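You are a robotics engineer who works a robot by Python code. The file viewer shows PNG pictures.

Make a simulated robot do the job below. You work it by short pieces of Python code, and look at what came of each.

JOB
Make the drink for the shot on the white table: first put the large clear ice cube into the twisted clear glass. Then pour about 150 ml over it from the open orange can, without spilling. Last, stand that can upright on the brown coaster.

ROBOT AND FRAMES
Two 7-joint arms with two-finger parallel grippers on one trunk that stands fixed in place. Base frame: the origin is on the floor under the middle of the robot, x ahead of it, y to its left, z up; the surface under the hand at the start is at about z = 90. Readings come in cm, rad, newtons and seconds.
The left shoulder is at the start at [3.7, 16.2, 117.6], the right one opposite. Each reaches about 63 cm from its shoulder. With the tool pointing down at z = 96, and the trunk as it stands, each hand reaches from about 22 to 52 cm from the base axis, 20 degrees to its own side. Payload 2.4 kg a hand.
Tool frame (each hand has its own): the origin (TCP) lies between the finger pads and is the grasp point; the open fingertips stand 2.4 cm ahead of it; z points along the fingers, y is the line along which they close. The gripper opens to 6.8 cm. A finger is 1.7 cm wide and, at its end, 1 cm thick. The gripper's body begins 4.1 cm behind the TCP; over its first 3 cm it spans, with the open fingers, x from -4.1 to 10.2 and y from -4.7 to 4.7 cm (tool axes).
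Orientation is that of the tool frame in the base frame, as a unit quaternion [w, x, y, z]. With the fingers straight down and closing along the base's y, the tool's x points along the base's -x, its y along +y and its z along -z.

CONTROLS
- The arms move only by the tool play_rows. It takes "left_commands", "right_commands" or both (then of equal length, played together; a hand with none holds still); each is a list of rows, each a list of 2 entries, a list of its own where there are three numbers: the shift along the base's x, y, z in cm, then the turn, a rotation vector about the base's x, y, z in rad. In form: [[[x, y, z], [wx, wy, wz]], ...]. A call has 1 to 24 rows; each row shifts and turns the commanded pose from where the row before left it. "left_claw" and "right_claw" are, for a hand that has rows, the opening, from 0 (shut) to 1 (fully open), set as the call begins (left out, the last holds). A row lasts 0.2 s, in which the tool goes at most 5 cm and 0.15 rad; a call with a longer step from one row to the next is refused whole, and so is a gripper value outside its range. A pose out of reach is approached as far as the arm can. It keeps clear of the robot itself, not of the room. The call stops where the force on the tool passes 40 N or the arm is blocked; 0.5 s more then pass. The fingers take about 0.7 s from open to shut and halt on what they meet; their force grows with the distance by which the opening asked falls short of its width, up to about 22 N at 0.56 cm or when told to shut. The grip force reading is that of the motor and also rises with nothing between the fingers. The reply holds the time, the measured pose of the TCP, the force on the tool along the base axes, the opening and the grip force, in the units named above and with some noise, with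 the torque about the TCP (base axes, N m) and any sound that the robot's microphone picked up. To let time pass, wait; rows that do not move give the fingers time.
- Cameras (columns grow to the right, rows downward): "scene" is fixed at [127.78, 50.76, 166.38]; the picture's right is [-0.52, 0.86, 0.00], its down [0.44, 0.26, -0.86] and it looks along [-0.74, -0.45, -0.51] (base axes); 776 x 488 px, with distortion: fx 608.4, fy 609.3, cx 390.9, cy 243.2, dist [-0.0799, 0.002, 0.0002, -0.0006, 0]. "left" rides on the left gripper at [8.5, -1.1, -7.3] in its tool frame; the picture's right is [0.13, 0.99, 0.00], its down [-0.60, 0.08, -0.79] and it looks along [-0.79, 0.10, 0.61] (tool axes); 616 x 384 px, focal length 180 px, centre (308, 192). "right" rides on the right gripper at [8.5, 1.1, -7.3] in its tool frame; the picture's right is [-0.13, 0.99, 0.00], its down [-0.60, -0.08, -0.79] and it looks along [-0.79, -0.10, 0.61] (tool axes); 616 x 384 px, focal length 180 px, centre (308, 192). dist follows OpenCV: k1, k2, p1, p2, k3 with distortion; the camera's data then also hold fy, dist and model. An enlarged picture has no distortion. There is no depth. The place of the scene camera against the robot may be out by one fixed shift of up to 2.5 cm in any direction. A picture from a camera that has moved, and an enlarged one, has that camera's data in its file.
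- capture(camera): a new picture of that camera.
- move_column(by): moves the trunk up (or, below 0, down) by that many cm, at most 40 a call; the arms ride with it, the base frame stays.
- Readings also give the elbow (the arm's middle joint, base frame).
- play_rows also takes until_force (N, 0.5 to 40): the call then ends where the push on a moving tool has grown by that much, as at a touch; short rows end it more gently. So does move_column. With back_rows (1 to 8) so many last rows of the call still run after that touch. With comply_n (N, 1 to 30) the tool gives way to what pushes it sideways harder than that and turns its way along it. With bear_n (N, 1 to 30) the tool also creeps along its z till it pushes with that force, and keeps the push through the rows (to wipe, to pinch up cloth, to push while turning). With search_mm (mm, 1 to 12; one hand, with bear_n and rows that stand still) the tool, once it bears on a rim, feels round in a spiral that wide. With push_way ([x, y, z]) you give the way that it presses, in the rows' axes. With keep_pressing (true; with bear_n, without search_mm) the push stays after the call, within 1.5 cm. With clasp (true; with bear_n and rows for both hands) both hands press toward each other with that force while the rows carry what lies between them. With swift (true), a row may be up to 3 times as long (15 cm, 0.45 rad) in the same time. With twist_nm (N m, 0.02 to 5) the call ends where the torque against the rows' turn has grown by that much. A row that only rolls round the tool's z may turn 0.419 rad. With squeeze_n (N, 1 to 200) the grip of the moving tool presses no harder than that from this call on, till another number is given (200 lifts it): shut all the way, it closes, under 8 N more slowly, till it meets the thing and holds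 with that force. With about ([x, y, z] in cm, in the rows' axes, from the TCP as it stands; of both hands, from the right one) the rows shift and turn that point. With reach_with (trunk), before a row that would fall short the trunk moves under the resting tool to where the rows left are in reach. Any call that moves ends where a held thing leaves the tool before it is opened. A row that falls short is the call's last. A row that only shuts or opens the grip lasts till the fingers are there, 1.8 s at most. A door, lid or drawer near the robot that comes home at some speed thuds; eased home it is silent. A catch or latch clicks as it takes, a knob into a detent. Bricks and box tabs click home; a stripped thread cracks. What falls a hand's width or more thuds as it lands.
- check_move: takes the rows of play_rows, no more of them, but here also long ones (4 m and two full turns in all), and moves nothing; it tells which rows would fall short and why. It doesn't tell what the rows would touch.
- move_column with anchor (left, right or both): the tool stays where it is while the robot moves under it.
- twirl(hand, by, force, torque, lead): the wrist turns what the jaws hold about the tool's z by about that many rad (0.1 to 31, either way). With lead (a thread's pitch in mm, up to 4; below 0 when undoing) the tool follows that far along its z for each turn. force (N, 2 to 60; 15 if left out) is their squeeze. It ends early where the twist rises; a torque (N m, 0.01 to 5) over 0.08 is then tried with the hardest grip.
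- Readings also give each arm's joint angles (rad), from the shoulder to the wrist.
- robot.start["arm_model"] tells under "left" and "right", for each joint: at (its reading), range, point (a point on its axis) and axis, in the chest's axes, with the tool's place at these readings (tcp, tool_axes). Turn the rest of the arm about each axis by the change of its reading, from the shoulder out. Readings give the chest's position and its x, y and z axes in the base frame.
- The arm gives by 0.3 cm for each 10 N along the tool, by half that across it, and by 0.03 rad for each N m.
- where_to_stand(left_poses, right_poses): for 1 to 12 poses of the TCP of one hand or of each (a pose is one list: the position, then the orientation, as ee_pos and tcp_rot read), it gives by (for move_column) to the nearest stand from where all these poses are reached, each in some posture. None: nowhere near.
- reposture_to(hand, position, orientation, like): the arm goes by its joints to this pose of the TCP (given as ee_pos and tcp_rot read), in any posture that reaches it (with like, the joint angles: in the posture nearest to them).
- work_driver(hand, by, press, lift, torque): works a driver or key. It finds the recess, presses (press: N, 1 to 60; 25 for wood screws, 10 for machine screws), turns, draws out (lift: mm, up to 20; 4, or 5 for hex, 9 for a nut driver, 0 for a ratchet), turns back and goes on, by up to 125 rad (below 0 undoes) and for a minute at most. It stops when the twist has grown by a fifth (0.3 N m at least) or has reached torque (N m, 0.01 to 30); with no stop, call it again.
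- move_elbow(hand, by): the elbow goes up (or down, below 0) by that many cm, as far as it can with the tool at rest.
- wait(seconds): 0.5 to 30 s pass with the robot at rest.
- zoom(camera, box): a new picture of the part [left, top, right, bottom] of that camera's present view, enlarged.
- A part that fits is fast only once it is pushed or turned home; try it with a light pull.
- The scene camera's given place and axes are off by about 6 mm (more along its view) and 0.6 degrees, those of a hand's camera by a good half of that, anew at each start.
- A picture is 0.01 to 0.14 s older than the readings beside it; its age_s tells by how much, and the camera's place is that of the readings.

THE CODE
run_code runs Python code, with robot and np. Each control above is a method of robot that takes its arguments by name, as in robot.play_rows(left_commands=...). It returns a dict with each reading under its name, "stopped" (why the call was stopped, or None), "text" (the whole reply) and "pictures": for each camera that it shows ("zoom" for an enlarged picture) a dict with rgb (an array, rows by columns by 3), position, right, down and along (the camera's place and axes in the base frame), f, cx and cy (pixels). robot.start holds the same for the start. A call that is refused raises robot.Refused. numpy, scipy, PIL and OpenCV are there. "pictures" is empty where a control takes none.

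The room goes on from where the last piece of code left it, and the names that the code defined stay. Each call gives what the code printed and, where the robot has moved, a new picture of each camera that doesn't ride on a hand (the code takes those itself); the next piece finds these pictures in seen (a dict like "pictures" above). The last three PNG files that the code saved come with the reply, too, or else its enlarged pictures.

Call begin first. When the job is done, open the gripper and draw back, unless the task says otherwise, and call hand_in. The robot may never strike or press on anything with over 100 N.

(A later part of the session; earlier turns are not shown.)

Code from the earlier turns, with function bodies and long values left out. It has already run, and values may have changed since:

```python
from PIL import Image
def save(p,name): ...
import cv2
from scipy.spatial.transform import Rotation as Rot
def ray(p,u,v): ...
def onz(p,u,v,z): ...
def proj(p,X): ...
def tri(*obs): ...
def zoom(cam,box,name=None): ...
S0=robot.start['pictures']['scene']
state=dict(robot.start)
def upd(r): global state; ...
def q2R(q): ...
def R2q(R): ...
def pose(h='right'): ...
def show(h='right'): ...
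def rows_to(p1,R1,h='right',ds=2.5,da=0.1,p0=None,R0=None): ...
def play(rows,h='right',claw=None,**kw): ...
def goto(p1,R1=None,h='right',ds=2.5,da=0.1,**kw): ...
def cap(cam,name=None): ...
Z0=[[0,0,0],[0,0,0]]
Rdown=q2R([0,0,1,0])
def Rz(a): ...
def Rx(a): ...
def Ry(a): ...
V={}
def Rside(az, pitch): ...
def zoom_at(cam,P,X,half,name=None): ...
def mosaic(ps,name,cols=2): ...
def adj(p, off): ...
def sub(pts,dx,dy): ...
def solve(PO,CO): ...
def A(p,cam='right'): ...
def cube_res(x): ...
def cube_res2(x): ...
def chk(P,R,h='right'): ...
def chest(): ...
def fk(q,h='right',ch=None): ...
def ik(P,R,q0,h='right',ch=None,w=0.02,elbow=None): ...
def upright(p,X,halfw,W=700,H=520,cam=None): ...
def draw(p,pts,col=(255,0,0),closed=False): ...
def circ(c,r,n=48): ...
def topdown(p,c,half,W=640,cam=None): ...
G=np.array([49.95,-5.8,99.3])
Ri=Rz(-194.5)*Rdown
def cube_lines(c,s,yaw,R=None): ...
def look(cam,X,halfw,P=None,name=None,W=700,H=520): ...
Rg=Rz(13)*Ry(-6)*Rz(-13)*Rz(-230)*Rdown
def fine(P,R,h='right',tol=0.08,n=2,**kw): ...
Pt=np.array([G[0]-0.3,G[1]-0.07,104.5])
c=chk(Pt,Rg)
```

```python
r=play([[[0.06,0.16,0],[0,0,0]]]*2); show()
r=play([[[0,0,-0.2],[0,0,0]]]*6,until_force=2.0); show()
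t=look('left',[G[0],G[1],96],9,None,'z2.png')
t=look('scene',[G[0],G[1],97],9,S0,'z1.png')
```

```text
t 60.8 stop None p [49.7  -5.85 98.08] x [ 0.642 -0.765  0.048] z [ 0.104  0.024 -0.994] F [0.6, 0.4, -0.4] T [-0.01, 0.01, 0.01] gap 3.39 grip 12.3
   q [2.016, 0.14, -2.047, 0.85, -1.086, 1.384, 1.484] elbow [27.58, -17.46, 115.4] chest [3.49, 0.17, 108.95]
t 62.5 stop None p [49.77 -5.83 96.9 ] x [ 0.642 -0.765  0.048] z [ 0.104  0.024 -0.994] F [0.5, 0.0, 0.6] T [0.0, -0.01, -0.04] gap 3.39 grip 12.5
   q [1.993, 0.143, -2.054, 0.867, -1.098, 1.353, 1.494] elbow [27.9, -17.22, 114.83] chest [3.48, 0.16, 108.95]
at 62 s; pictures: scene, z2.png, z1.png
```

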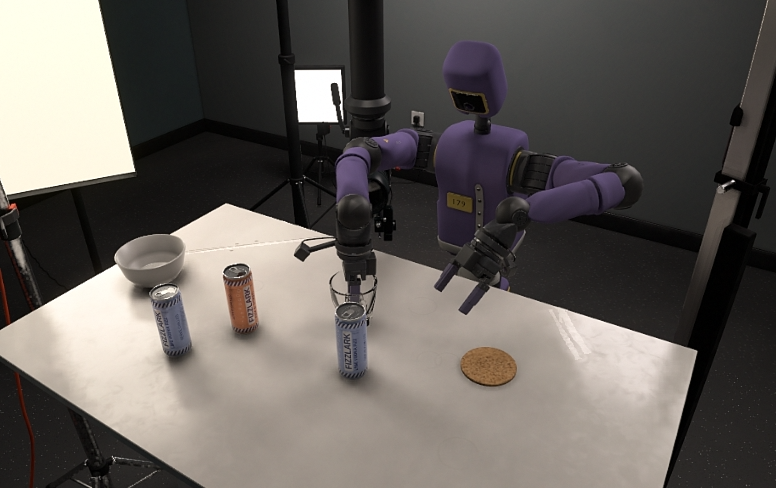

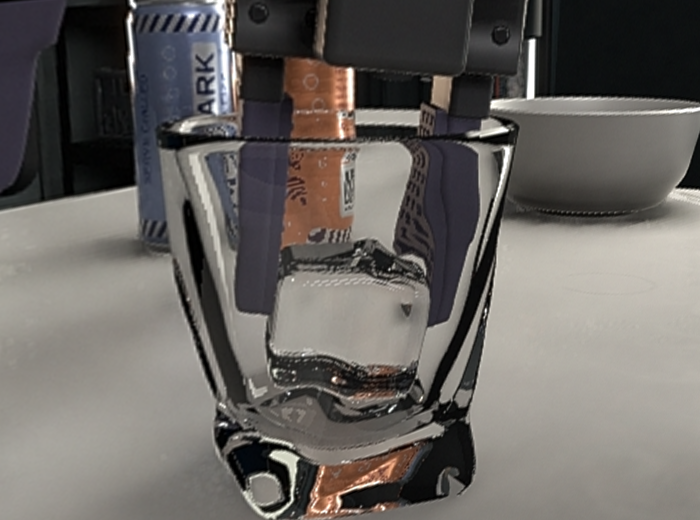

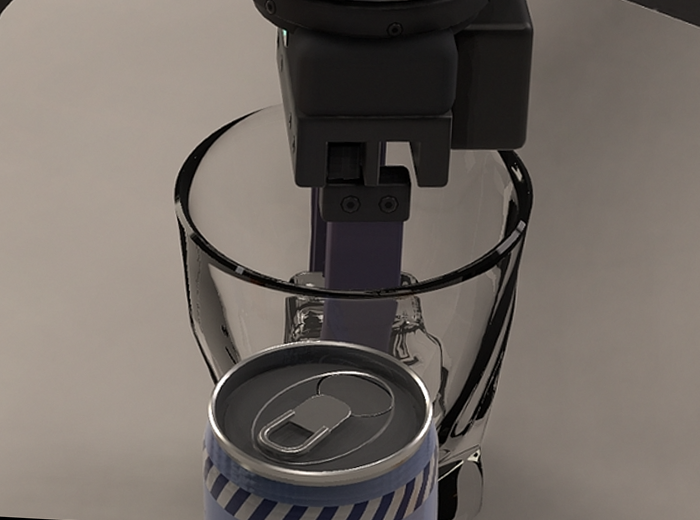

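```python
r=play([[[0.02,0.02,0.25],[0,0,0]]]*2); show()
r=play([Z0]*5,claw=3.9/6.8); show(); print(r['text'][-300:])
t=look('left',[G[0],G[1],96],9,None,'z1.png')
r=play([[[-0.04,-0.01,0.5],[0,0,0]]]*16,until_force=3); show()
t=look('left',[G[0],G[1],96],9,None,'z2.png')
P=cap('right','z3.png')
```

```text
t 63.2 stop None p [49.72 -5.86 97.4 ] x [ 0.642 -0.765  0.048] z [ 0.104  0.024 -0.994] F [-0.6, 0.0, -0.1] T [-0.02, 0.0, -0.01] gap 3.39 grip 12.7
   q [2.002, 0.14, -2.049, 0.857, -1.093, 1.367, 1.491] elbow [28.25, -17.07, 115.1] chest [3.49, 0.16, 108.95]
t 64.6 stop None p [49.71 -5.83 97.34] x [ 0.642 -0.765  0.048] z [ 0.104  0.024 -0.994] F [0.3, 0.0, 0.4] T [0.01, 0.01, 0.0] gap 3.91 grip 0.1
   q [1.998, 0.136, -2.049, 0.85, -1.093, 1.368, 1.487] elbow [27.76, -17.08, 114.95] chest [3.48, 0.16, 108.95]
, 0.85, -1.093, 1.368, 1.487]
right_elbow: [27.76, -17.08, 114.95]
right joints allow a turn about the tool's z of: [1.571, -4.538]
trunk travel left (down, up): [-29.9, 55.0]
chest position: [3.48, 0.16, 108.95]
chest axes: [[0.9929, -0.0001, -0.1186], [0.0, 1.0, -0.0011], [0.1186, 0.0011, 0.9929]]
t 68.8 stop None p [ 49.05  -5.97 105.1 ] x [ 0.642 -0.765  0.048] z [ 0.104  0.024 -0.994] F [0.5, -0.4, -0.2] T [-0.01, -0.01, -0.01] gap 3.91 grip 0.1
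   q [2.129, 0.089, -1.988, 0.7, -1.044, 1.581, 1.417] elbow [26.87, -16.09, 118.3] chest [3.47, 0.16, 108.95]
at 69 s; pictures: scene, z1.png, z2.png, z3.png
```

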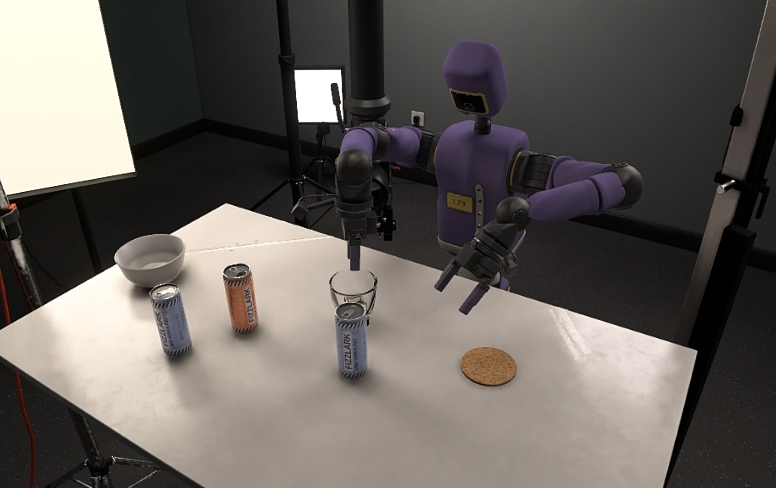

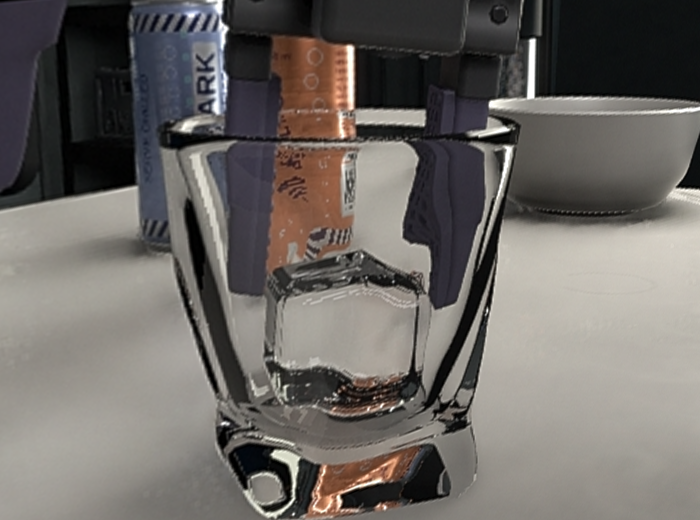

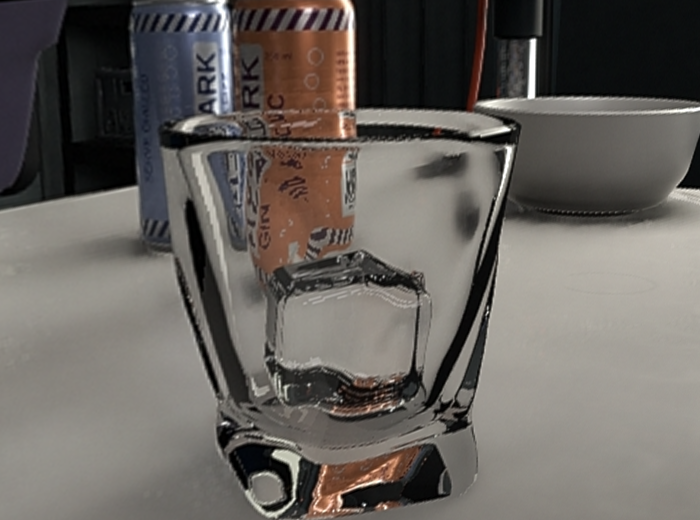

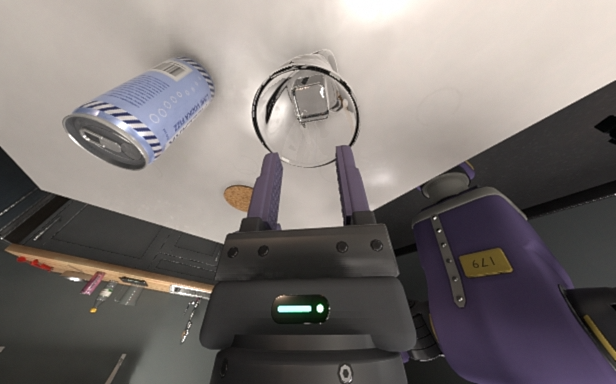

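```python
CAN=np.array([62.77,-22.8,90.05]); HCAN=13.25; G=np.array([50.0,-5.72,99.35]); CO_=np.array([48.85,22.17,90.4])
def pourpose(az0,pitch,zg,hole,psi,th,lip):
    # can frame at grasp = world axes; origin at can bottom centre
    R0_=Rside(az0,pitch); tcp=np.array([0,0,zg]); h=np.array([np.cos(np.radians(hole)),np.sin(np.radians(hole)),0])
    lp=h*2.5+[0,0,HCAN]
    Rc=Rz(psi)*Rot.from_rotvec(np.cross([0,0,1],h)*np.radians(th))
    return np.array(lip)+Rc.apply(tcp-lp),Rc*R0_
def trace(path,q,verbose=True,elb=None):
    for nm,P,R in path:
        p0,R0_,_,_=fk(q)
        n=int(max(np.linalg.norm(P-p0)/3,(R*R0_.inv()).magnitude()/0.15,1))+1
        w=(R*R0_.inv()).as_rotvec(); em=0
        for k in range(1,n+1):
            q,e,pts=ik(p0+(P-p0)*k/n,Rot.from_rotvec(w*k/n)*R0_,q,w=0.05,elbow=elb); em=max(em,e)
        if verbose: print(nm,q.round(2),'err',round(em,2),'elb',pts[3].round(1),'wr',pts[5].round(1))
    return q
az0,pitch,zg=-7,20,5.7
Rc=Rside(az0,pitch); Pc=CAN+[0,0,zg]; a=Rz(az0).apply([1,0,0])
path=[('high',Pc-a*9+[0,0,10],Rc),('pre',Pc-a*8+[0,0,1.5],Rc),('grasp',Pc,Rc),('lift',Pc+[0,0,4]-a*3,Rc)]
for th,H in[(0,8),(35,5),(60,3.5),(85,2),(0,8)]:
    P,R=pourpose(az0,pitch,zg,83,15,th,G+[0.3,-2 if th else -6,H]); path.append(('pour%d'%th,P,R))
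path+=[('via',np.array([41,-8,107]),Rside(20,pitch)),('via2',np.array([44,12,106]),Rside(40,pitch)),('coaster',CO_+[0,0,zg],Rside(45,pitch)),('back',CO_+[-5.5,-5.5,zg+3],Rside(45,pitch))]
print('continuous from now'); q=trace(path,np.array(state['right_joint angles']))
for q0 in [[1.9,0.5,-2.1,1.3,-1.0,-0.5,0.5],[1.9,0.5,-2.1,1.3,0.3,-0.5,-0.5]]:
    q,e,pts=ik(path[0][1],path[0][2],q0); print('start',q,e); trace(path,q)
```

```text
continuous from now
high [ 2.29  0.8  -2.32  1.73 -2.59  0.79  1.69] err 0.0 elb [ 20.7 -31.8 117.6] wr [ 38.4 -19.8 111.4]
pre [ 1.78  0.86 -1.92  1.63 -2.84  0.83  1.62] err 0.55 elb [ 22.3 -32.5 109.6] wr [ 39.6 -19.9 103.5]
grasp [ 1.67  0.54 -1.93  0.95 -2.76  0.47  1.56] err 0.0 elb [ 26.6 -26.3 107.5] wr [ 47.3 -20.9 101.4]
lift [ 1.81  0.7  -1.94  1.3  -2.71  0.65  1.52] err 0.0 elb [ 24.6 -29.6 110.4] wr [ 44.3 -20.5 105.4]
pour0 [ 1.69  0.92 -1.71  1.93 -2.84  0.87  1.45] err 0.0 elb [ 21.4 -33.5 108.5] wr [ 35.2 -16.4 105.5]
pour35 [ 2.26  0.47 -2.55  1.9  -2.84  1.02  1.63] err 0.6 elb [ 24.4 -25.6 119. ] wr [ 35.4 -12.6 104.7]
pour60 [ 2.26  0.45 -2.55  1.9  -2.84  1.17  1.24] err 0.74 elb [ 24.6 -25.1 119.1] wr [ 35.4 -12.1 104.7]
pour85 [ 2.27  0.39 -2.55  1.89 -2.84  1.33  0.87] err 1.41 elb [ 25.  -23.6 119.5] wr [ 35.4 -10.7 104.7]
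pour0 [ 1.69  0.92 -1.71  1.93 -2.84  0.87  1.45] err 0.0 elb [ 21.4 -33.5 108.5] wr [ 35.2 -16.4 105.5]
via [ 1.92  0.99 -1.63  2.38 -2.56  1.07  1.37] err 0.0 elb [ 19.8 -34.6 112.2] wr [ 26.3 -13.3 112.7]
via2 [ 1.84  0.27 -1.63  1.8  -2.57  0.85  1.32] err 0.0 elb [ 28.3 -19.9 112.4] wr [ 32.1   2.  111.7]
coaster [ 1.58 -0.23 -1.75  0.96 -2.7   0.43  1.24] err 0.0 elb [ 27.4  -8.1 105.9] wr [ 37.8  11.1 101.8]
back [ 1.63  0.12 -1.67  1.64 -2.81  0.77  1.35] err 0.0 elb [ 28.9 -16.2 107.3] wr [ 32.3   5.6 104.8]
start [ 2.052  0.902 -1.967  1.733 -2.594  0.89   1.462] 0.0001229793367239041
high [ 2.05  0.9  -1.97  1.73 -2.59  0.89  1.46] err 0.0 elb [ 20.8 -33.3 113.9] wr [ 38.4 -19.8 111.4]
pre [ 1.78  0.86 -1.92  1.63 -2.84  0.83  1.62] err 0.55 elb [ 22.3 -32.6 109.6] wr [ 39.6 -19.9 103.5]
grasp [ 1.67  0.54 -1.93  0.95 -2.76  0.47  1.56] err 0.0 elb [ 26.6 -26.3 107.5] wr [ 47.3 -20.9 101.4]
lift [ 1.81  0.7  -1.94  1.3  -2.71  0.65  1.52] err 0.0 elb [ 24.6 -29.6 110.4] wr [ 44.3 -20.5 105.4]
pour0 [ 1.69  0.92 -1.71  1.93 -2.84  0.87  1.45] err 0.0 elb [ 21.4 -33.5 108.5] wr [ 35.2 -16.4 105.5]
pour35 [ 2.26  0.47 -2.55  1.9  -2.84  1.02  1.63] err 0.6 elb [ 24.4 -25.6 119. ] wr [ 35.4 -12.6 104.7]
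pour60 [ 2.26  0.45 -2.55  1.9  -2.84  1.17  1.24] err 0.74 elb [ 24.6 -25.1 119.1] wr [ 35.4 -12.1 104.7]
pour85 [ 2.27  0.39 -2.55  1.89 -2.84  1.33  0.87] err 1.41 elb [ 25.  -23.6 119.5] wr [ 35.4 -10.7 104.7]
pour0 [ 1.69  0.92 -1.71  1.93 -2.84  0.87  1.45] err 0.0 elb [ 21.4 -33.5 108.5] wr [ 35.2 -16.4 105.5]
via [ 1.92  0.99 -1.63  2.38 -2.56  1.07  1.37] err 0.0 elb [ 19.8 -34.6 112.2] wr [ 26.3 -13.3 112.7]
via2 [ 1.84  0.27 -1.63  1.8  -2.57  0.85  1.32] err 0.0 elb [ 28.3 -19.9 112.4] wr [ 32.1   2.  111.7]
coaster [ 1.58 -0.23 -1.75  0.96 -2.7   0.43  1.24] err 0.0 elb [ 27.4  -8.1 105.9] wr [ 37.8  11.1 101.8]
back [ 1.63  0.12 -1.67  1.64 -2.81  0.77  1.35] err 0.0 elb [ 28.9 -16.2 107.3] wr [ 32.3   5.6 104.8]
start [ 2.42   0.689 -2.546  1.733  0.525 -0.702 -1.248] 4.52143649895839e-05
high [ 2.42  0.69 -2.55  1.73  0.52 -0.7  -1.25] err 0.0 elb [ 20.7 -30.1 120.2] wr [ 38.4 -19.8 111.4]
pre [ 2.1   0.69 -2.47  1.64  0.21 -0.76 -1.04] err 0.0 elb [ 23.5 -29.9 114.9] wr [ 39.3 -19.9 102.9]
grasp [ 1.86  0.42 -2.45  0.95  0.34 -0.39 -1.07] err 0.0 elb [ 27.4 -24.2 110.8] wr [ 47.3 -20.9 101.4]
lift [ 2.09  0.53 -2.5   1.3   0.39 -0.53 -1.11] err 0.0 elb [ 25.4 -26.8 115.3] wr [ 44.3 -20.5 105.4]
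pour0 [ 2.23  0.71 -2.45  1.93  0.16 -0.76 -1.08] err 0.0 elb [ 22.4 -30.2 117.2] wr [ 35.2 -16.4 105.5]
pour35 [ 2.25  0.49 -2.55  1.91  0.25 -1.03 -1.5 ] err 0.0 elb [ 24.4 -26.  118.7] wr [ 35.3 -13.  104.3]
pour60 [ 2.24  0.48 -2.55  1.91  0.23 -1.18 -1.89] err 0.0 elb [ 24.6 -25.7 118.6] wr [ 35.3 -12.7 104.1]
pour85 [ 2.23  0.45 -2.55  1.9   0.17 -1.33 -2.26] err 0.0 elb [ 24.9 -25.  118.5] wr [ 35.1 -12.  103.7]
pour0 [ 1.98  0.86 -2.09  1.93  0.25 -0.81 -1.43] err 0.0 elb [ 21.8 -32.6 112.6] wr [ 35.2 -16.4 105.5]
via [ 2.27  0.94 -2.03  2.38  0.54 -0.95 -1.55] err 0.0 elb [ 18.8 -33.9 116.8] wr [ 26.3 -13.3 112.7]
via2 [ 2.08  0.23 -1.89  1.8   0.54 -0.72 -1.52] err 0.0 elb [ 27.2 -19.  117.2] wr [ 32.1   2.  111.7]
coaster [ 1.7  -0.27 -1.98  0.96  0.39 -0.37 -1.57] err 0.0 elb [ 27.3  -7.4 108.2] wr [ 37.8  11.1 101.8]
back [ 1.83  0.07 -1.89  1.64  0.29 -0.7  -1.48] err 0.0 elb [ 28.8 -15.3 111.4] wr [ 32.3   5.6 104.8]
at 69 s; pictures: none, as the robot has not moved
```

```python
r=goto([44,-10,111],Rz(-210)*Rdown,ds=1.5)
r=goto([40,-23,118],Rz(-150)*Rdown,claw=1.0); show()
Ph=np.array([53,-21.6,116]); 
qh,e,pts=ik(Ph,Rc,[2.42,0.75,-2.4,1.6,0.5,-0.6,-1.25]); print(qh,e,pts[3])
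q0=np.array(state['right_joint angles'])
for s in np.linspace(0,1,9):
    P,R,pts,_=fk(q0+(qh-q0)*s); print(P.round(1),(P+R.apply([10,1,-7])).round(1),pts[3].round(1))
```

```text
t 74.6 stop None p [ 39.97 -23.05 117.95] x [0.864 0.504 0.004] z [-0.     0.008 -1.   ] F [0.0, 0.0, 0.0] T [-0.01, -0.01, -0.01] gap 6.79 grip 0.1
   q [2.529, 0.538, -2.042, 0.869, -1.019, 2.025, -0.237] elbow [19.94, -26.41, 124.07] chest [3.44, 0.06, 108.62]
[ 2.648  0.675 -2.461  1.627  1.056 -0.687 -1.752] 5.715132310948408e-05 [ 17.758 -29.752 123.484]
[ 39.3 -22.9 118.3] [ 48.4 -18.8 125.4] [ 20.2 -26.3 123.9]
[ 42.3 -17.5 118.1] [ 48.3 -13.4 127.9] [ 19.9 -26.8 123.9]
[ 44.4 -12.3 119.5] [ 47.4 -10.3 131.2] [ 19.6 -27.2 123.9]
[ 46.2  -8.6 122.1] [ 46.5  -9.6 134.3] [ 19.3 -27.6 123.8]
[ 48.3  -7.3 124.9] [ 46.2 -11.  136.4] [ 19.  -28.1 123.8]
[ 50.9  -8.6 126.4] [ 46.7 -13.6 136.8] [ 18.7 -28.5 123.7]
[ 53.3 -12.1 125.6] [ 47.7 -16.6 135.5] [ 18.4 -28.9 123.7]
[ 54.4 -16.8 121.9] [ 48.9 -19.5 132.5] [ 18.1 -29.3 123.6]
[ 53.  -21.6 116. ] [ 49.7 -22.2 127.8] [ 17.8 -29.8 123.5]
at 75 s; pictures: scene
```

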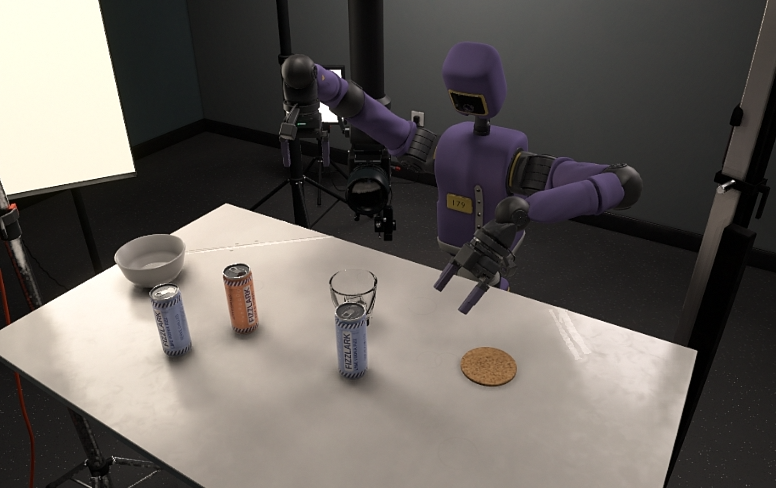

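```python
r=upd(robot.reposture_to(hand='right',position=Ph.tolist(),orientation=R2q(Rc),like=qh.tolist())); show()
r=goto([56,-22,108],Rc,ds=1.5); show()
P=V['c1']=cap('right','z1.png')
V['c1z']=zoom_at('right',P,[62.77,-22.8,103.3],70)
im=topdown(V['c1z'],[62.77,-22.8,103.3],3.5,cam='right')
cv2.circle(im,(320,320),int(2.5/7*640),(255,0,0),1)
Image.fromarray(im).save('z2.png')
for s in [2,2,2,10,10]:
    r=upd(robot.wait(seconds=s)); print(s,r['right_force'],r['right_torque'])
print(r['text'])
```

```text
t 78.5 stop None p [ 53.17 -21.7  115.8 ] x [ 0.343 -0.042  0.938] z [ 0.931 -0.117 -0.346] F [-0.7, -0.5, -0.4] T [0.0, 0.01, 0.0] gap 6.79 grip 0.1
   q [2.505, 0.799, -2.185, 1.658, 0.991, -0.857, -1.874] elbow [18.3, -32.0, 120.84] chest [3.37, -0.01, 108.64]
t 80.0 stop None p [ 56.04 -21.94 108.14] x [ 0.341 -0.042  0.939] z [ 0.932 -0.114 -0.343] F [-1.0, -0.7, -0.8] T [0.0, 0.0, 0.01] gap 6.79 grip 0.2
   q [2.257, 0.784, -2.185, 1.611, 0.696, -0.775, -1.655] elbow [20.76, -31.88, 117.66] chest [3.41, -0.01, 108.64]
2 [0.3, -0.4, 0.1] [-0.04, 0.02, -0.01]
2 [0.4, 0.3, -0.3] [-0.01, -0.03, 0.0]
2 [0.2, -0.5, -0.4] [0.0, -0.02, 0.02]
10 [0.2, -0.3, -0.1] [-0.01, 0.01, 0.0]
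10 [-1.0, -0.1, 0.0] [-0.02, 0.01, 0.05]
time: 106.0
left_ee_pos: [45.96, 14.08, 102.13]
left_tcp_rot: [0.346, 0.234, 0.903, -0.099]
left_force: [0.1, 0.0, -0.6]
left_mean force: [-0.04, -0.01, -0.06]
left_torque: [0.01, -0.02, -0.04]
left_finger_gap: 6.8
left_grip_force: 0.1
left_joint angles: [2.29, 0.929, -2.112, 1.861, -1.532, 0.742, -2.691]
left_elbow: [18.66, 33.96, 116.7]
right_ee_pos: [56.0, -21.92, 108.17]
right_tcp_rot: [0.037, 0.818, -0.052, 0.571]
right_force: [-1.0, -0.1, 0.0]
right_mean force: [-0.06, -0.04, 0.09]
right_torque: [-0.02, 0.01, 0.05]
right_finger_gap: 6.79
right_grip_force: 0.0
right_joint angles: [2.258, 0.784, -2.185, 1.611, 0.698, -0.775, -1.655]
right_elbow: [20.76, -31.88, 117.66]
trunk travel left (down, up): [-29.9, 55.0]
chest position: [3.4, -0.01, 108.64]
chest axes: [[0.9928, 0.0, -0.1194], [0.0, 1.0, 0.0], [0.1194, 0.0, 0.9928]]
at 106 s; pictures: scene, z1.png, z2.png
```

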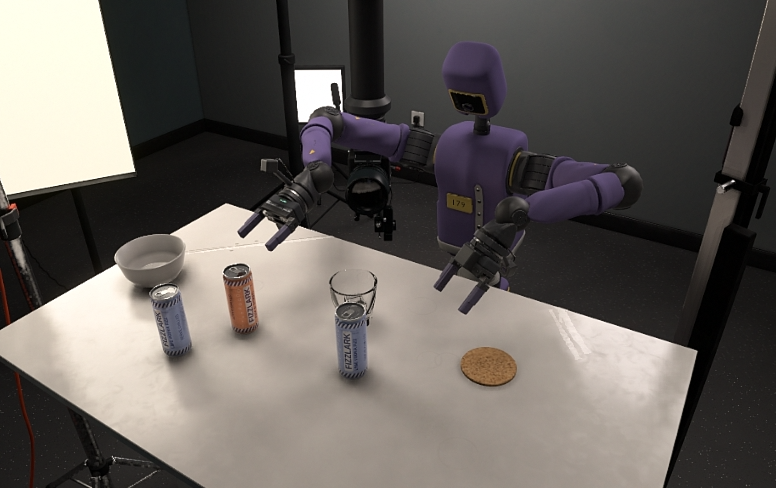

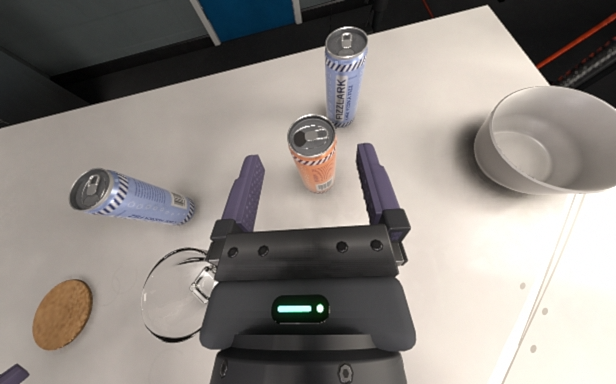

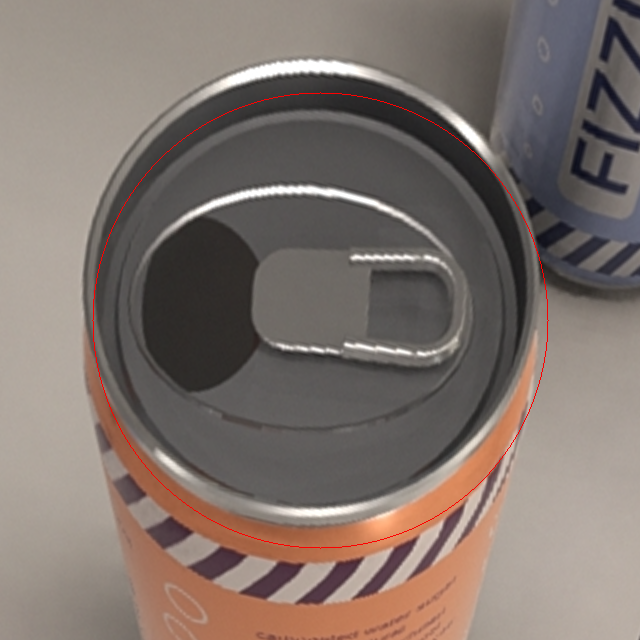

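```python
def weigh(n=1,s=30):
    o=[]
    for i in range(n):
        r=upd(robot.wait(seconds=s)); o.append(r['right_mean force'])
    o=np.array(o); print('mean F',o.mean(0),'z each',o[:,2]); return o[:,2].mean()
CAN=np.array([62.9,-22.73,90.05]); HCAN=13.4
az0,pitch,zg,HOLE=-3,20,5.7,88
Rc=Rside(az0,pitch)
r=goto([51,-20,108],Rc,ds=1.5); show(); T0=weigh(2)
P_,R_=pourpose(az0,pitch,zg,HOLE,10,75,G+[0,-6,9]); print(P_)
r=goto(P_,R_,ds=1.5); show(); T1=weigh(2)
t=look('scene',P_+[-3,3,0],16,S0,'z1.png')
r=goto([51,-21,108],Rc,ds=1.5); show()
```

```text
t 107.3 stop None p [ 50.73 -20.09 107.99] x [ 0.338 -0.017  0.941] z [ 0.94  -0.041 -0.339] F [-0.4, 0.1, 0.0] T [-0.01, 0.01, 0.02] gap 6.79 grip 0.0
   q [2.332, 0.939, -2.173, 1.937, 0.62, -0.878, -1.618] elbow [18.15, -34.29, 116.89] chest [3.34, -0.02, 108.64]
mean F [0.03  0.035 0.   ] z each [ 0.02 -0.02]
[ 51.125 -19.726 108.772]
t 170.5 stop None p [ 51.23 -19.51 108.94] x [0.209 0.946 0.249] z [ 0.978 -0.197 -0.074] F [-0.1, -0.1, 0.7] T [0.04, -0.01, 0.0] gap 6.79 grip 0.0
   q [2.302, 0.808, -2.276, 1.983, 0.225, -1.169, -2.525] elbow [20.6, -32.22, 117.48] chest [3.45, -0.0, 108.65]
mean F [-0.01  -0.015 -0.02 ] z each [-0.02 -0.02]
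t 233.7 stop None p [ 51.16 -20.94 107.93] x [ 0.342 -0.019  0.939] z [ 0.938 -0.05  -0.343] F [-0.7, 0.2, 0.1] T [0.0, 0.01, 0.02] gap 6.79 grip 0.1
   q [2.131, 1.012, -1.916, 1.911, 0.634, -0.935, -1.785] elbow [18.68, -35.2, 114.09] chest [3.38, -0.06, 108.74]
at 234 s; pictures: scene, z1.png
```

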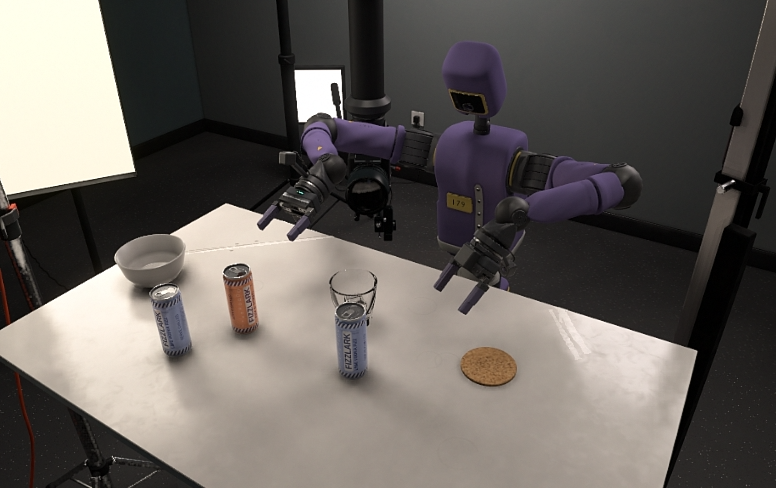

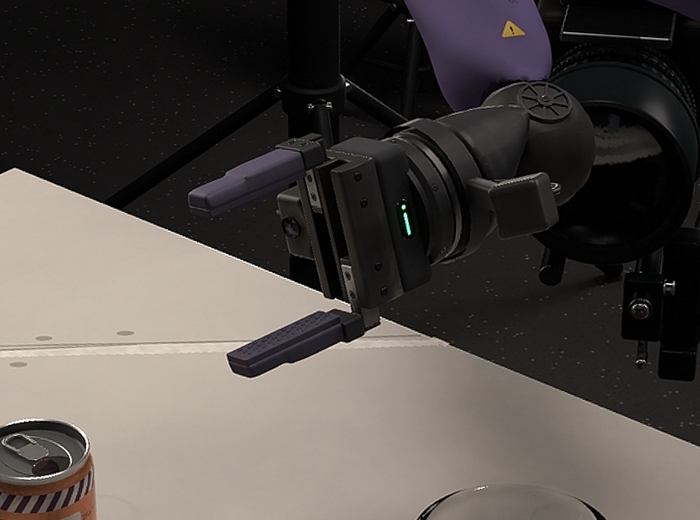

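```python
Pc=CAN+[0,0,zg]; a=Rz(az0).apply([1,0,0]); tz=Rc.apply([0,0,1])
r=goto(Pc-7*tz+[0,0,3],Rc,ds=1.5); show()
r=goto(Pc-6*tz,Rc,ds=1.0); fine(Pc-6*tz,Rc); show()
P=V['c2']=cap('right')
z=zoom_at('right',P,CAN+[0,0,7],150)
def can_lines(c,R=None):
    R=R or Rot.identity()
    L=[circ([0,0,HCAN],2.5),circ([0,0,12.3],2.67),circ([0,0,0.7],2.67),circ([0,0,zg],2.67)]
    return [R.apply(l)+c for l in L]
Image.fromarray(draw(A(z),can_lines(CAN))).save('z1.png')
t=look('scene',Pc-4*tz,14,S0,'z2.png')
```

```text
t 235.3 stop None p [ 56.28 -22.54 101.2 ] x [ 0.341 -0.016  0.94 ] z [ 0.939 -0.05  -0.341] F [-0.8, 0.9, 0.7] T [0.01, 0.0, -0.05] gap 6.79 grip 0.1
   q [1.885, 0.892, -1.92, 1.607, 0.421, -0.721, -1.669] elbow [21.6, -33.17, 111.24] chest [3.4, 0.04, 108.81]
t 237.6 stop None p [ 57.23 -22.46  97.93] x [ 0.347 -0.022  0.937] z [ 0.936 -0.049 -0.348] F [0.2, 0.3, -0.2] T [0.02, 0.01, 0.03] gap 6.79 grip 0.1
   q [1.773, 0.843, -1.899, 1.515, 0.316, -0.675, -1.587] elbow [22.69, -32.35, 109.29] chest [3.38, 0.06, 108.82]
at 238 s; pictures: scene, z1.png, z2.png
```

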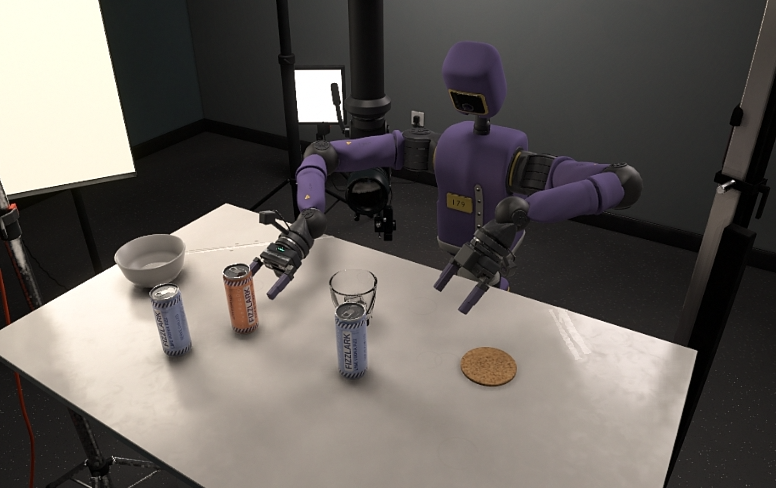

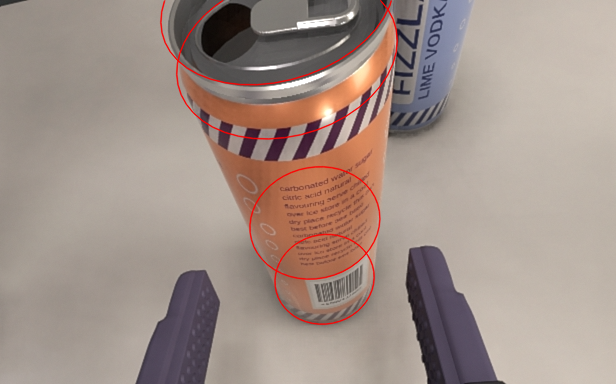

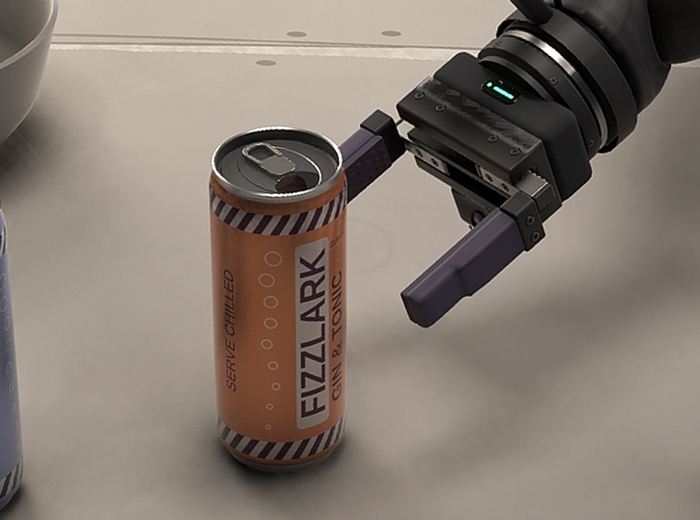

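```python
Pg_=Pc-0.15*a
r=goto(Pg_,Rc,ds=0.5,until_force=2.5); show()
fine(Pg_,Rc); show()
t=look('scene',Pc-2*tz+[0,0,3],12,S0,'z1.png')
P=cap('right','z2.png')
```

```text
t 241.0 stop None p [ 62.81 -22.64  95.85] x [ 0.338 -0.02   0.941] z [ 0.94  -0.051 -0.339] F [0.2, 0.6, -0.6] T [-0.01, -0.03, 0.0] gap 6.79 grip 0.0
   q [1.672, 0.597, -1.899, 1.014, 0.361, -0.424, -1.616] elbow [25.93, -27.65, 107.58] chest [3.42, 0.07, 108.81]
t 242.4 stop None p [ 62.72 -22.66  95.84] x [ 0.341 -0.021  0.94 ] z [ 0.939 -0.047 -0.341] F [0.3, -1.2, 0.8] T [-0.02, 0.03, 0.02] gap 6.79 grip 0.2
   q [1.676, 0.604, -1.901, 1.021, 0.365, -0.426, -1.62] elbow [26.1, -27.93, 107.73] chest [3.41, 0.07, 108.81]
at 242 s; pictures: scene, z1.png, z2.png
```

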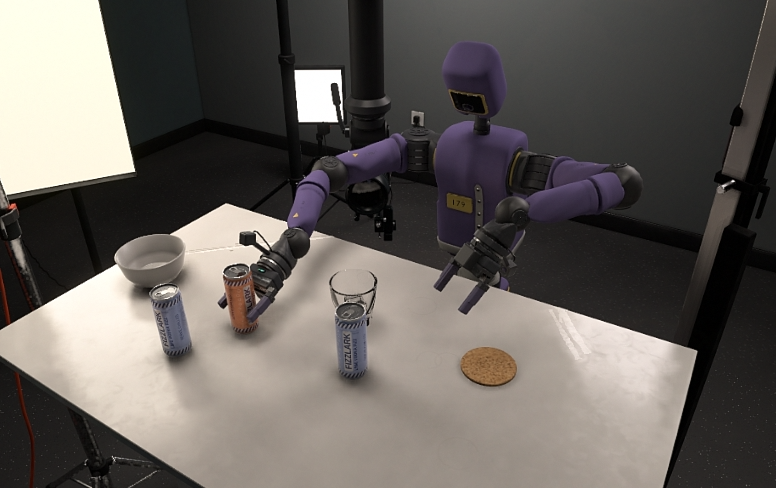

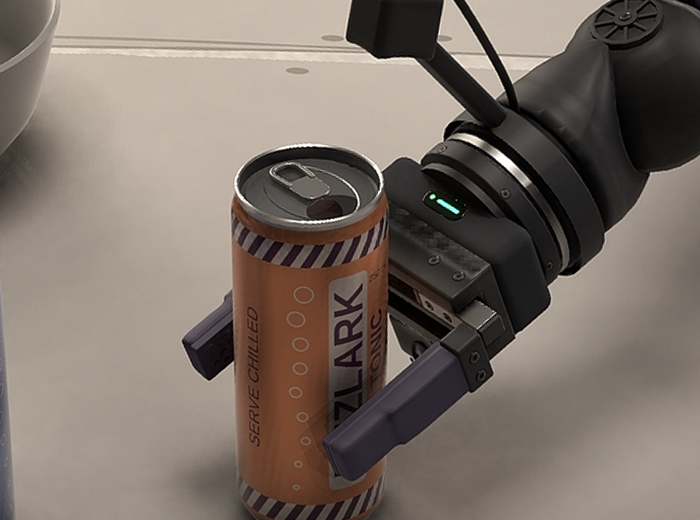

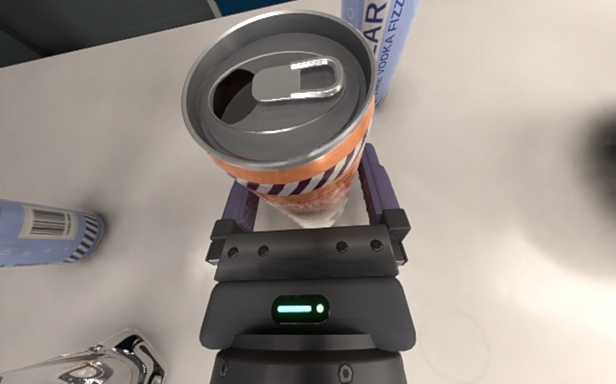

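```python
r=play([Z0]*8,claw=0.0,squeeze_n=16); show()
PG,RG=pose(); V['h0']=cap('right')
r=play([[[0,0,0.4],[0,0,0]]]*4+[[[-0.2,0,0.5],[0,0,0]]]*4); show()
W0=weigh(3); show()
V['h1']=cap('right')
mosaic([V['h0'],V['h1']],'z1.png')
t=look('scene',pose()[0]+[0,0,1],12,S0,'z2.png')
```

```text
t 244.9 stop None p [ 62.81 -22.76  95.87] x [ 0.331 -0.021  0.943] z [ 0.942 -0.057 -0.332] F [-1.3, -0.3, 2.6] T [0.0, -0.04, 0.0] gap 5.07 grip 13.5
   q [1.669, 0.6, -1.89, 1.018, 0.344, -0.436, -1.606] elbow [26.07, -27.73, 107.11] chest [3.37, 0.12, 108.7]
t 246.9 stop None p [ 61.76 -22.77  99.42] x [ 0.331 -0.02   0.943] z [ 0.942 -0.058 -0.332] F [0.3, 0.1, -1.7] T [-0.01, -0.01, -0.02] gap 5.07 grip 12.6
   q [1.794, 0.667, -1.936, 1.168, 0.461, -0.51, -1.681] elbow [25.1, -29.13, 109.95] chest [3.39, 0.04, 108.79]
mean F [-0.02   0.01  -2.467] z each [-2.45 -2.48 -2.47]
t 336.9 stop None p [ 61.77 -22.74  99.41] x [ 0.331 -0.02   0.943] z [ 0.942 -0.058 -0.332] F [1.0, -0.7, -2.2] T [-0.03, -0.02, 0.01] gap 5.07 grip 13.6
   q [1.792, 0.667, -1.936, 1.168, 0.461, -0.508, -1.681] elbow [25.1, -29.13, 109.95] chest [3.4, 0.04, 108.79]
at 337 s; pictures: scene, z1.png, z2.png
```

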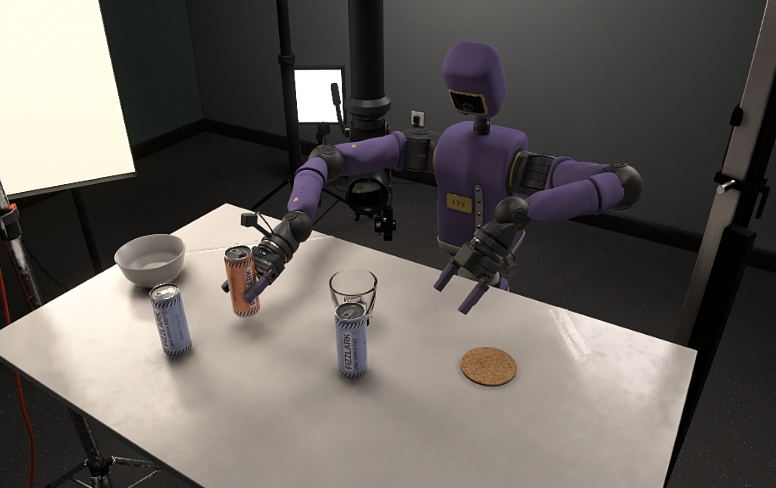

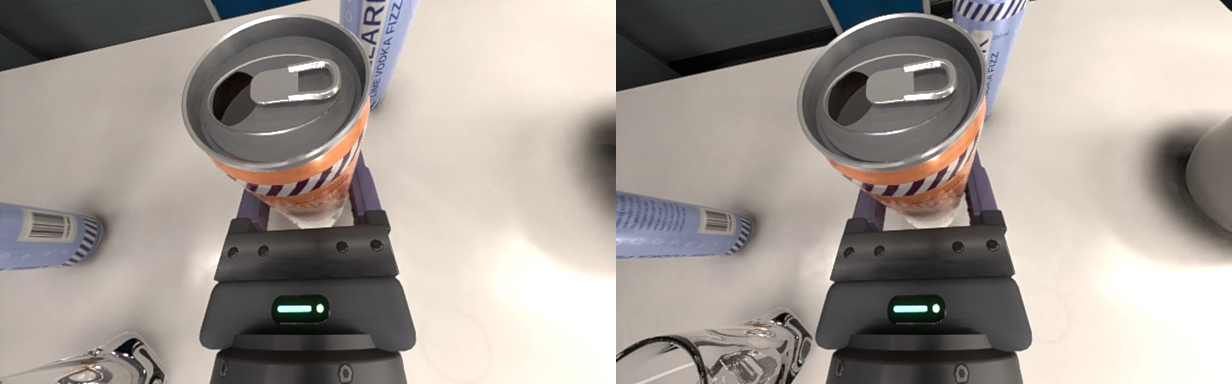

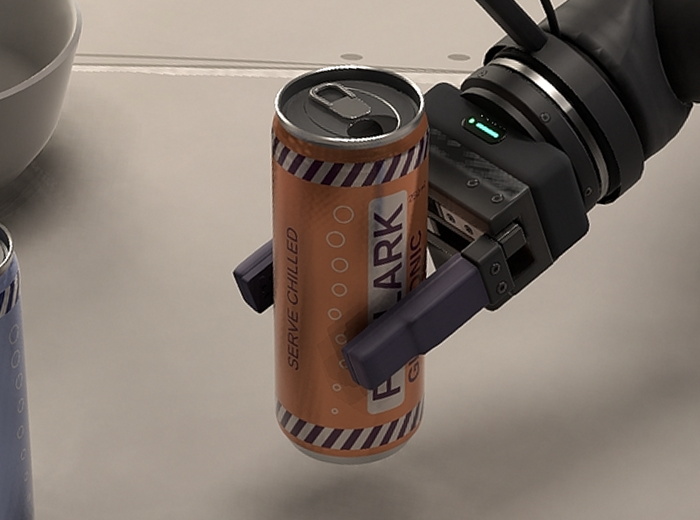

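```python
# can in tool frame (at grasp)
h0=Rz(HOLE).apply([1,0,0])
canb_t=RG.inv().apply(np.array([62.88,-22.75,90.05])-PG)
up_t=RG.inv().apply([0,0,1]); h_t=RG.inv().apply(h0); lip_t=canb_t+up_t*HCAN+h_t*2.45
print(canb_t,up_t,h_t,lip_t)
def box(x,y,z,n=7):
    return np.array(np.meshgrid(np.linspace(*x,n),np.linspace(*y,n),np.linspace(*z,n))).reshape(3,-1).T
s_t=np.cross(up_t,h_t)
canpts=np.array([canb_t+up_t*z+(h_t*np.cos(a_)+s_t*np.sin(a_))*(2.67 if z<12.6 else 2.5) for z in np.linspace(0,HCAN,40) for a_ in np.linspace(0,2*np.pi,36)])
hand=np.vstack([box((-.9,.9),(2.6,3.7),(0,2.4)),box((-.9,.9),(-3.7,-2.6),(0,2.4)),box((-.95,.95),(2.6,4.0),(-4.1,0)),box((-.95,.95),(-4,-2.6),(-4.1,0)),
  box((-2,2),(-4.7,4.7),(-8.5,-4.1),12),box((-4.1,-2),(-2,2),(-8,-4.1)),box((-4.2,4.2),(-4.2,4.2),(-14,-8.5)),box((7,11.5),(-0.8,3),(-10,-5.8))])
def canpose(psi,th,lip):
    h=Rz(psi).apply(h0)
    R=Rot.from_rotvec(np.cross([0,0,1],h)*np.radians(th))*Rz(psi)*RG
    return np.array(lip)-R.apply(lip_t),R
def clear(P,R,pts):
    X=P+R.apply(pts); rr=np.linalg.norm(X[:,:2]-G[:2],axis=1); z=X[:,2]
    Rz_=np.interp(z,[90,92,99.45],[3.6,3.4,4.55])
    d=np.hypot(np.maximum(rr-Rz_,0),np.maximum(z-99.45,0))
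    return d.min(),z.min()
PSI=5; hd=Rz(PSI).apply(h0)
for off in [1.5,2.0]:
  for th in [0,10,20,25,30,35,40,45,50,60,70,80,90]:
    for H in np.arange(0.5,15,0.1):
        P,R=canpose(PSI,th,G-hd*off+[0,0,H])
        c,zm=clear(P,R,np.vstack([canpts,hand]))
        if c>0.6 and zm>91: break
    print(off,th,round(H,1),'can',np.round(clear(P,R,canpts),2),'hand',np.round(clear(P,R,hand),2))
```

```text
[-5.467 -0.007  1.997] [ 0.943 -0.001 -0.332] [-0.01  -1.    -0.024] [ 7.15  -2.472 -2.508]
1.5 0 14.2 can [  0.7  100.15] hand [  4.14 103.46]
1.5 10 14.0 can [  0.67 100.12] hand [  4.41 103.48]
1.5 20 10.9 can [ 0.63 97.58] hand [  1.73 100.89]
1.5 25 9.6 can [ 1.03 96.71] hand [ 0.67 99.95]
1.5 30 8.9 can [ 1.54 96.54] hand [ 0.67 99.67]
1.5 35 8.2 can [ 1.93 96.45] hand [ 0.62 99.28]
1.5 40 7.1 can [ 1.95 96.04] hand [ 0.63 98.5 ]
1.5 45 6.2 can [ 1.94 95.92] hand [ 0.62 97.99]
1.5 50 5.4 can [ 1.88 95.97] hand [ 0.61 97.63]
1.5 60 2.8 can [ 0.61 95.26] hand [ 0.84 96.06]
1.5 70 2.1 can [ 0.63 96.66] hand [ 1.43 96.47]
1.5 80 1.5 can [ 0.65 98.31] hand [ 1.92 97.13]
1.5 90 1.0 can [  0.68 100.13] hand [ 2.12 97.89]
2.0 0 14.2 can [  0.7  100.15] hand [  4.19 103.46]
2.0 10 14.0 can [  0.67 100.12] hand [  4.54 103.48]
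2.0 20 9.8 can [ 0.7  96.48] hand [ 0.63 99.79]
2.0 25 9.3 can [ 1.36 96.41] hand [ 0.65 99.65]
2.0 30 8.7 can [ 1.88 96.34] hand [ 0.61 99.47]
2.0 35 7.5 can [ 1.94 95.75] hand [ 0.62 98.58]
2.0 40 6.5 can [ 1.94 95.44] hand [ 0.63 97.9 ]
2.0 45 5.6 can [ 1.87 95.32] hand [ 0.67 97.39]
2.0 50 3.3 can [ 0.6  93.87] hand [ 0.62 95.53]
2.0 60 2.6 can [ 0.67 95.06] hand [ 1.28 95.86]
2.0 70 1.9 can [ 0.6  96.46] hand [ 1.88 96.27]
2.0 80 1.4 can [ 0.62 98.21] hand [ 2.37 97.03]
2.0 90 1.0 can [  0.68 100.13] hand [ 2.46 97.89]
at 337 s; pictures: none, as the robot has not moved
```

```python
TH=[0,10,15,20,25,30,35,40,45,50,55,60,70,80,90]
OF=[7.5,4.8,3.4,2.2,2.1,2.1,2.1,2.1,2.1,2.1,2.0,1.9,1.8,1.8,1.8]
HH=[10.3,10.3,10.3,10.1,9.4,8.7,7.7,6.7,5.8,4.7,3.7,3.0,2.3,1.8,1.4]
allp=np.vstack([canpts,hand])
def plan(th): return canpose(PSI,th,G-hd*np.interp(th,TH,OF)+[0,0,np.interp(th,TH,HH)])
print([(th,round(clear(*plan(th),allp)[0],2)) for th in range(0,91,3)])
def smooth_rows(P1,R1,h='right',v=0.9,w=0.05):
    p0,R0_=pose(h); dp=np.array(P1)-p0; rv=(R1*R0_.inv()).as_rotvec()
    n=int(max(3,np.ceil(1.57*np.linalg.norm(dp)/v),np.ceil(1.57*np.linalg.norm(rv)/w)))
    n=min(n,24)
    s=np.diff((1-np.cos(np.linspace(0,np.pi,n+1)))/2)
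    return [[(dp*k).tolist(),(rv*k).tolist()] for k in s]
def tilt_rows(t0,t1,step):
    n=int(np.ceil(abs(t1-t0)/step)); ths=np.linspace(t0,t1,n+1); ps=[plan(t) for t in ths]
    return [[(b[0]-a_[0]).tolist(),(b[1]*a_[1].inv()).as_rotvec().tolist()] for a_,b in zip(ps[:-1],ps[1:])]
def canstate():
    P,R=pose(); u=R.apply(up_t); lip=P+R.apply(lip_t)
    print('tilt %.1f'%np.degrees(np.arccos(u[2])),'lip-G',lip-G,'clear',np.round(clear(P,R,allp),2),'q',state['right_joint angles'],'elbow',state['right_elbow'],'gap',state['right_finger_gap'])
P0_,R0p=plan(0); print(P0_)
r=play(smooth_rows([55,-21,102],R0p)); canstate()
r=play(smooth_rows(P0_,R0p)); fine(P0_,R0p); canstate()
r=play(tilt_rows(0,18,1.0)); canstate()
t=look('scene',G+[0,-3,3],13,S0,'z1.png')
t=look('left',G+[0,-2,1],13,None,'z2.png')
P=cap('right','z3.png')
```

```text
[(0, np.float64(2.23)), (3, np.float64(1.94)), (6, np.float64(1.67)), (9, np.float64(1.44)), (12, np.float64(1.25)), (15, np.float64(1.1)), (18, np.float64(0.98)), (21, np.float64(0.86)), (24, np.float64(0.79)), (27, np.float64(0.77)), (30, np.float64(0.67)), (33, np.float64(0.77)), (36, np.float64(0.84)), (39, np.float64(0.84)), (42, np.float64(0.84)), (45, np.float64(0.87)), (48, np.float64(0.56)), (51, np.float64(0.55)), (54, np.float64(0.77)), (57, np.float64(0.96)), (60, np.float64(0.97)), (63, np.float64(0.98)), (66, np.float64(0.94)), (69, np.float64(0.92)), (72, np.float64(0.94)), (75, np.float64(0.95)), (78, np.float64(0.97)), (81, np.float64(1.0)), (84, np.float64(1.03)), (87, np.float64(1.06)), (90, np.float64(1.08))]
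[ 50.452 -15.672 102.07 ]
tilt 0.3 lip-G [  5.263 -12.821  10.348] clear [ 6.55 96.29] q [1.955, 0.918, -1.97, 1.686, 0.433, -0.681, -1.669] elbow [20.73, -33.82, 112.09] gap 5.07
tilt 0.4 lip-G [ 0.343 -7.425 10.313] clear [ 2.23 96.26] q [1.95, 0.908, -1.927, 1.998, 0.36, -0.997, -1.552] elbow [21.08, -33.31, 112.3] gap 5.07
tilt 18.5 lip-G [ 0.042 -2.521 10.027] clear [ 0.81 96.6 ] q [2.018, 0.74, -1.983, 1.993, 0.391, -1.208, -1.737] elbow [23.57, -30.72, 113.88] gap 5.07
at 348 s; pictures: scene, z1.png, z2.png, z3.png
```

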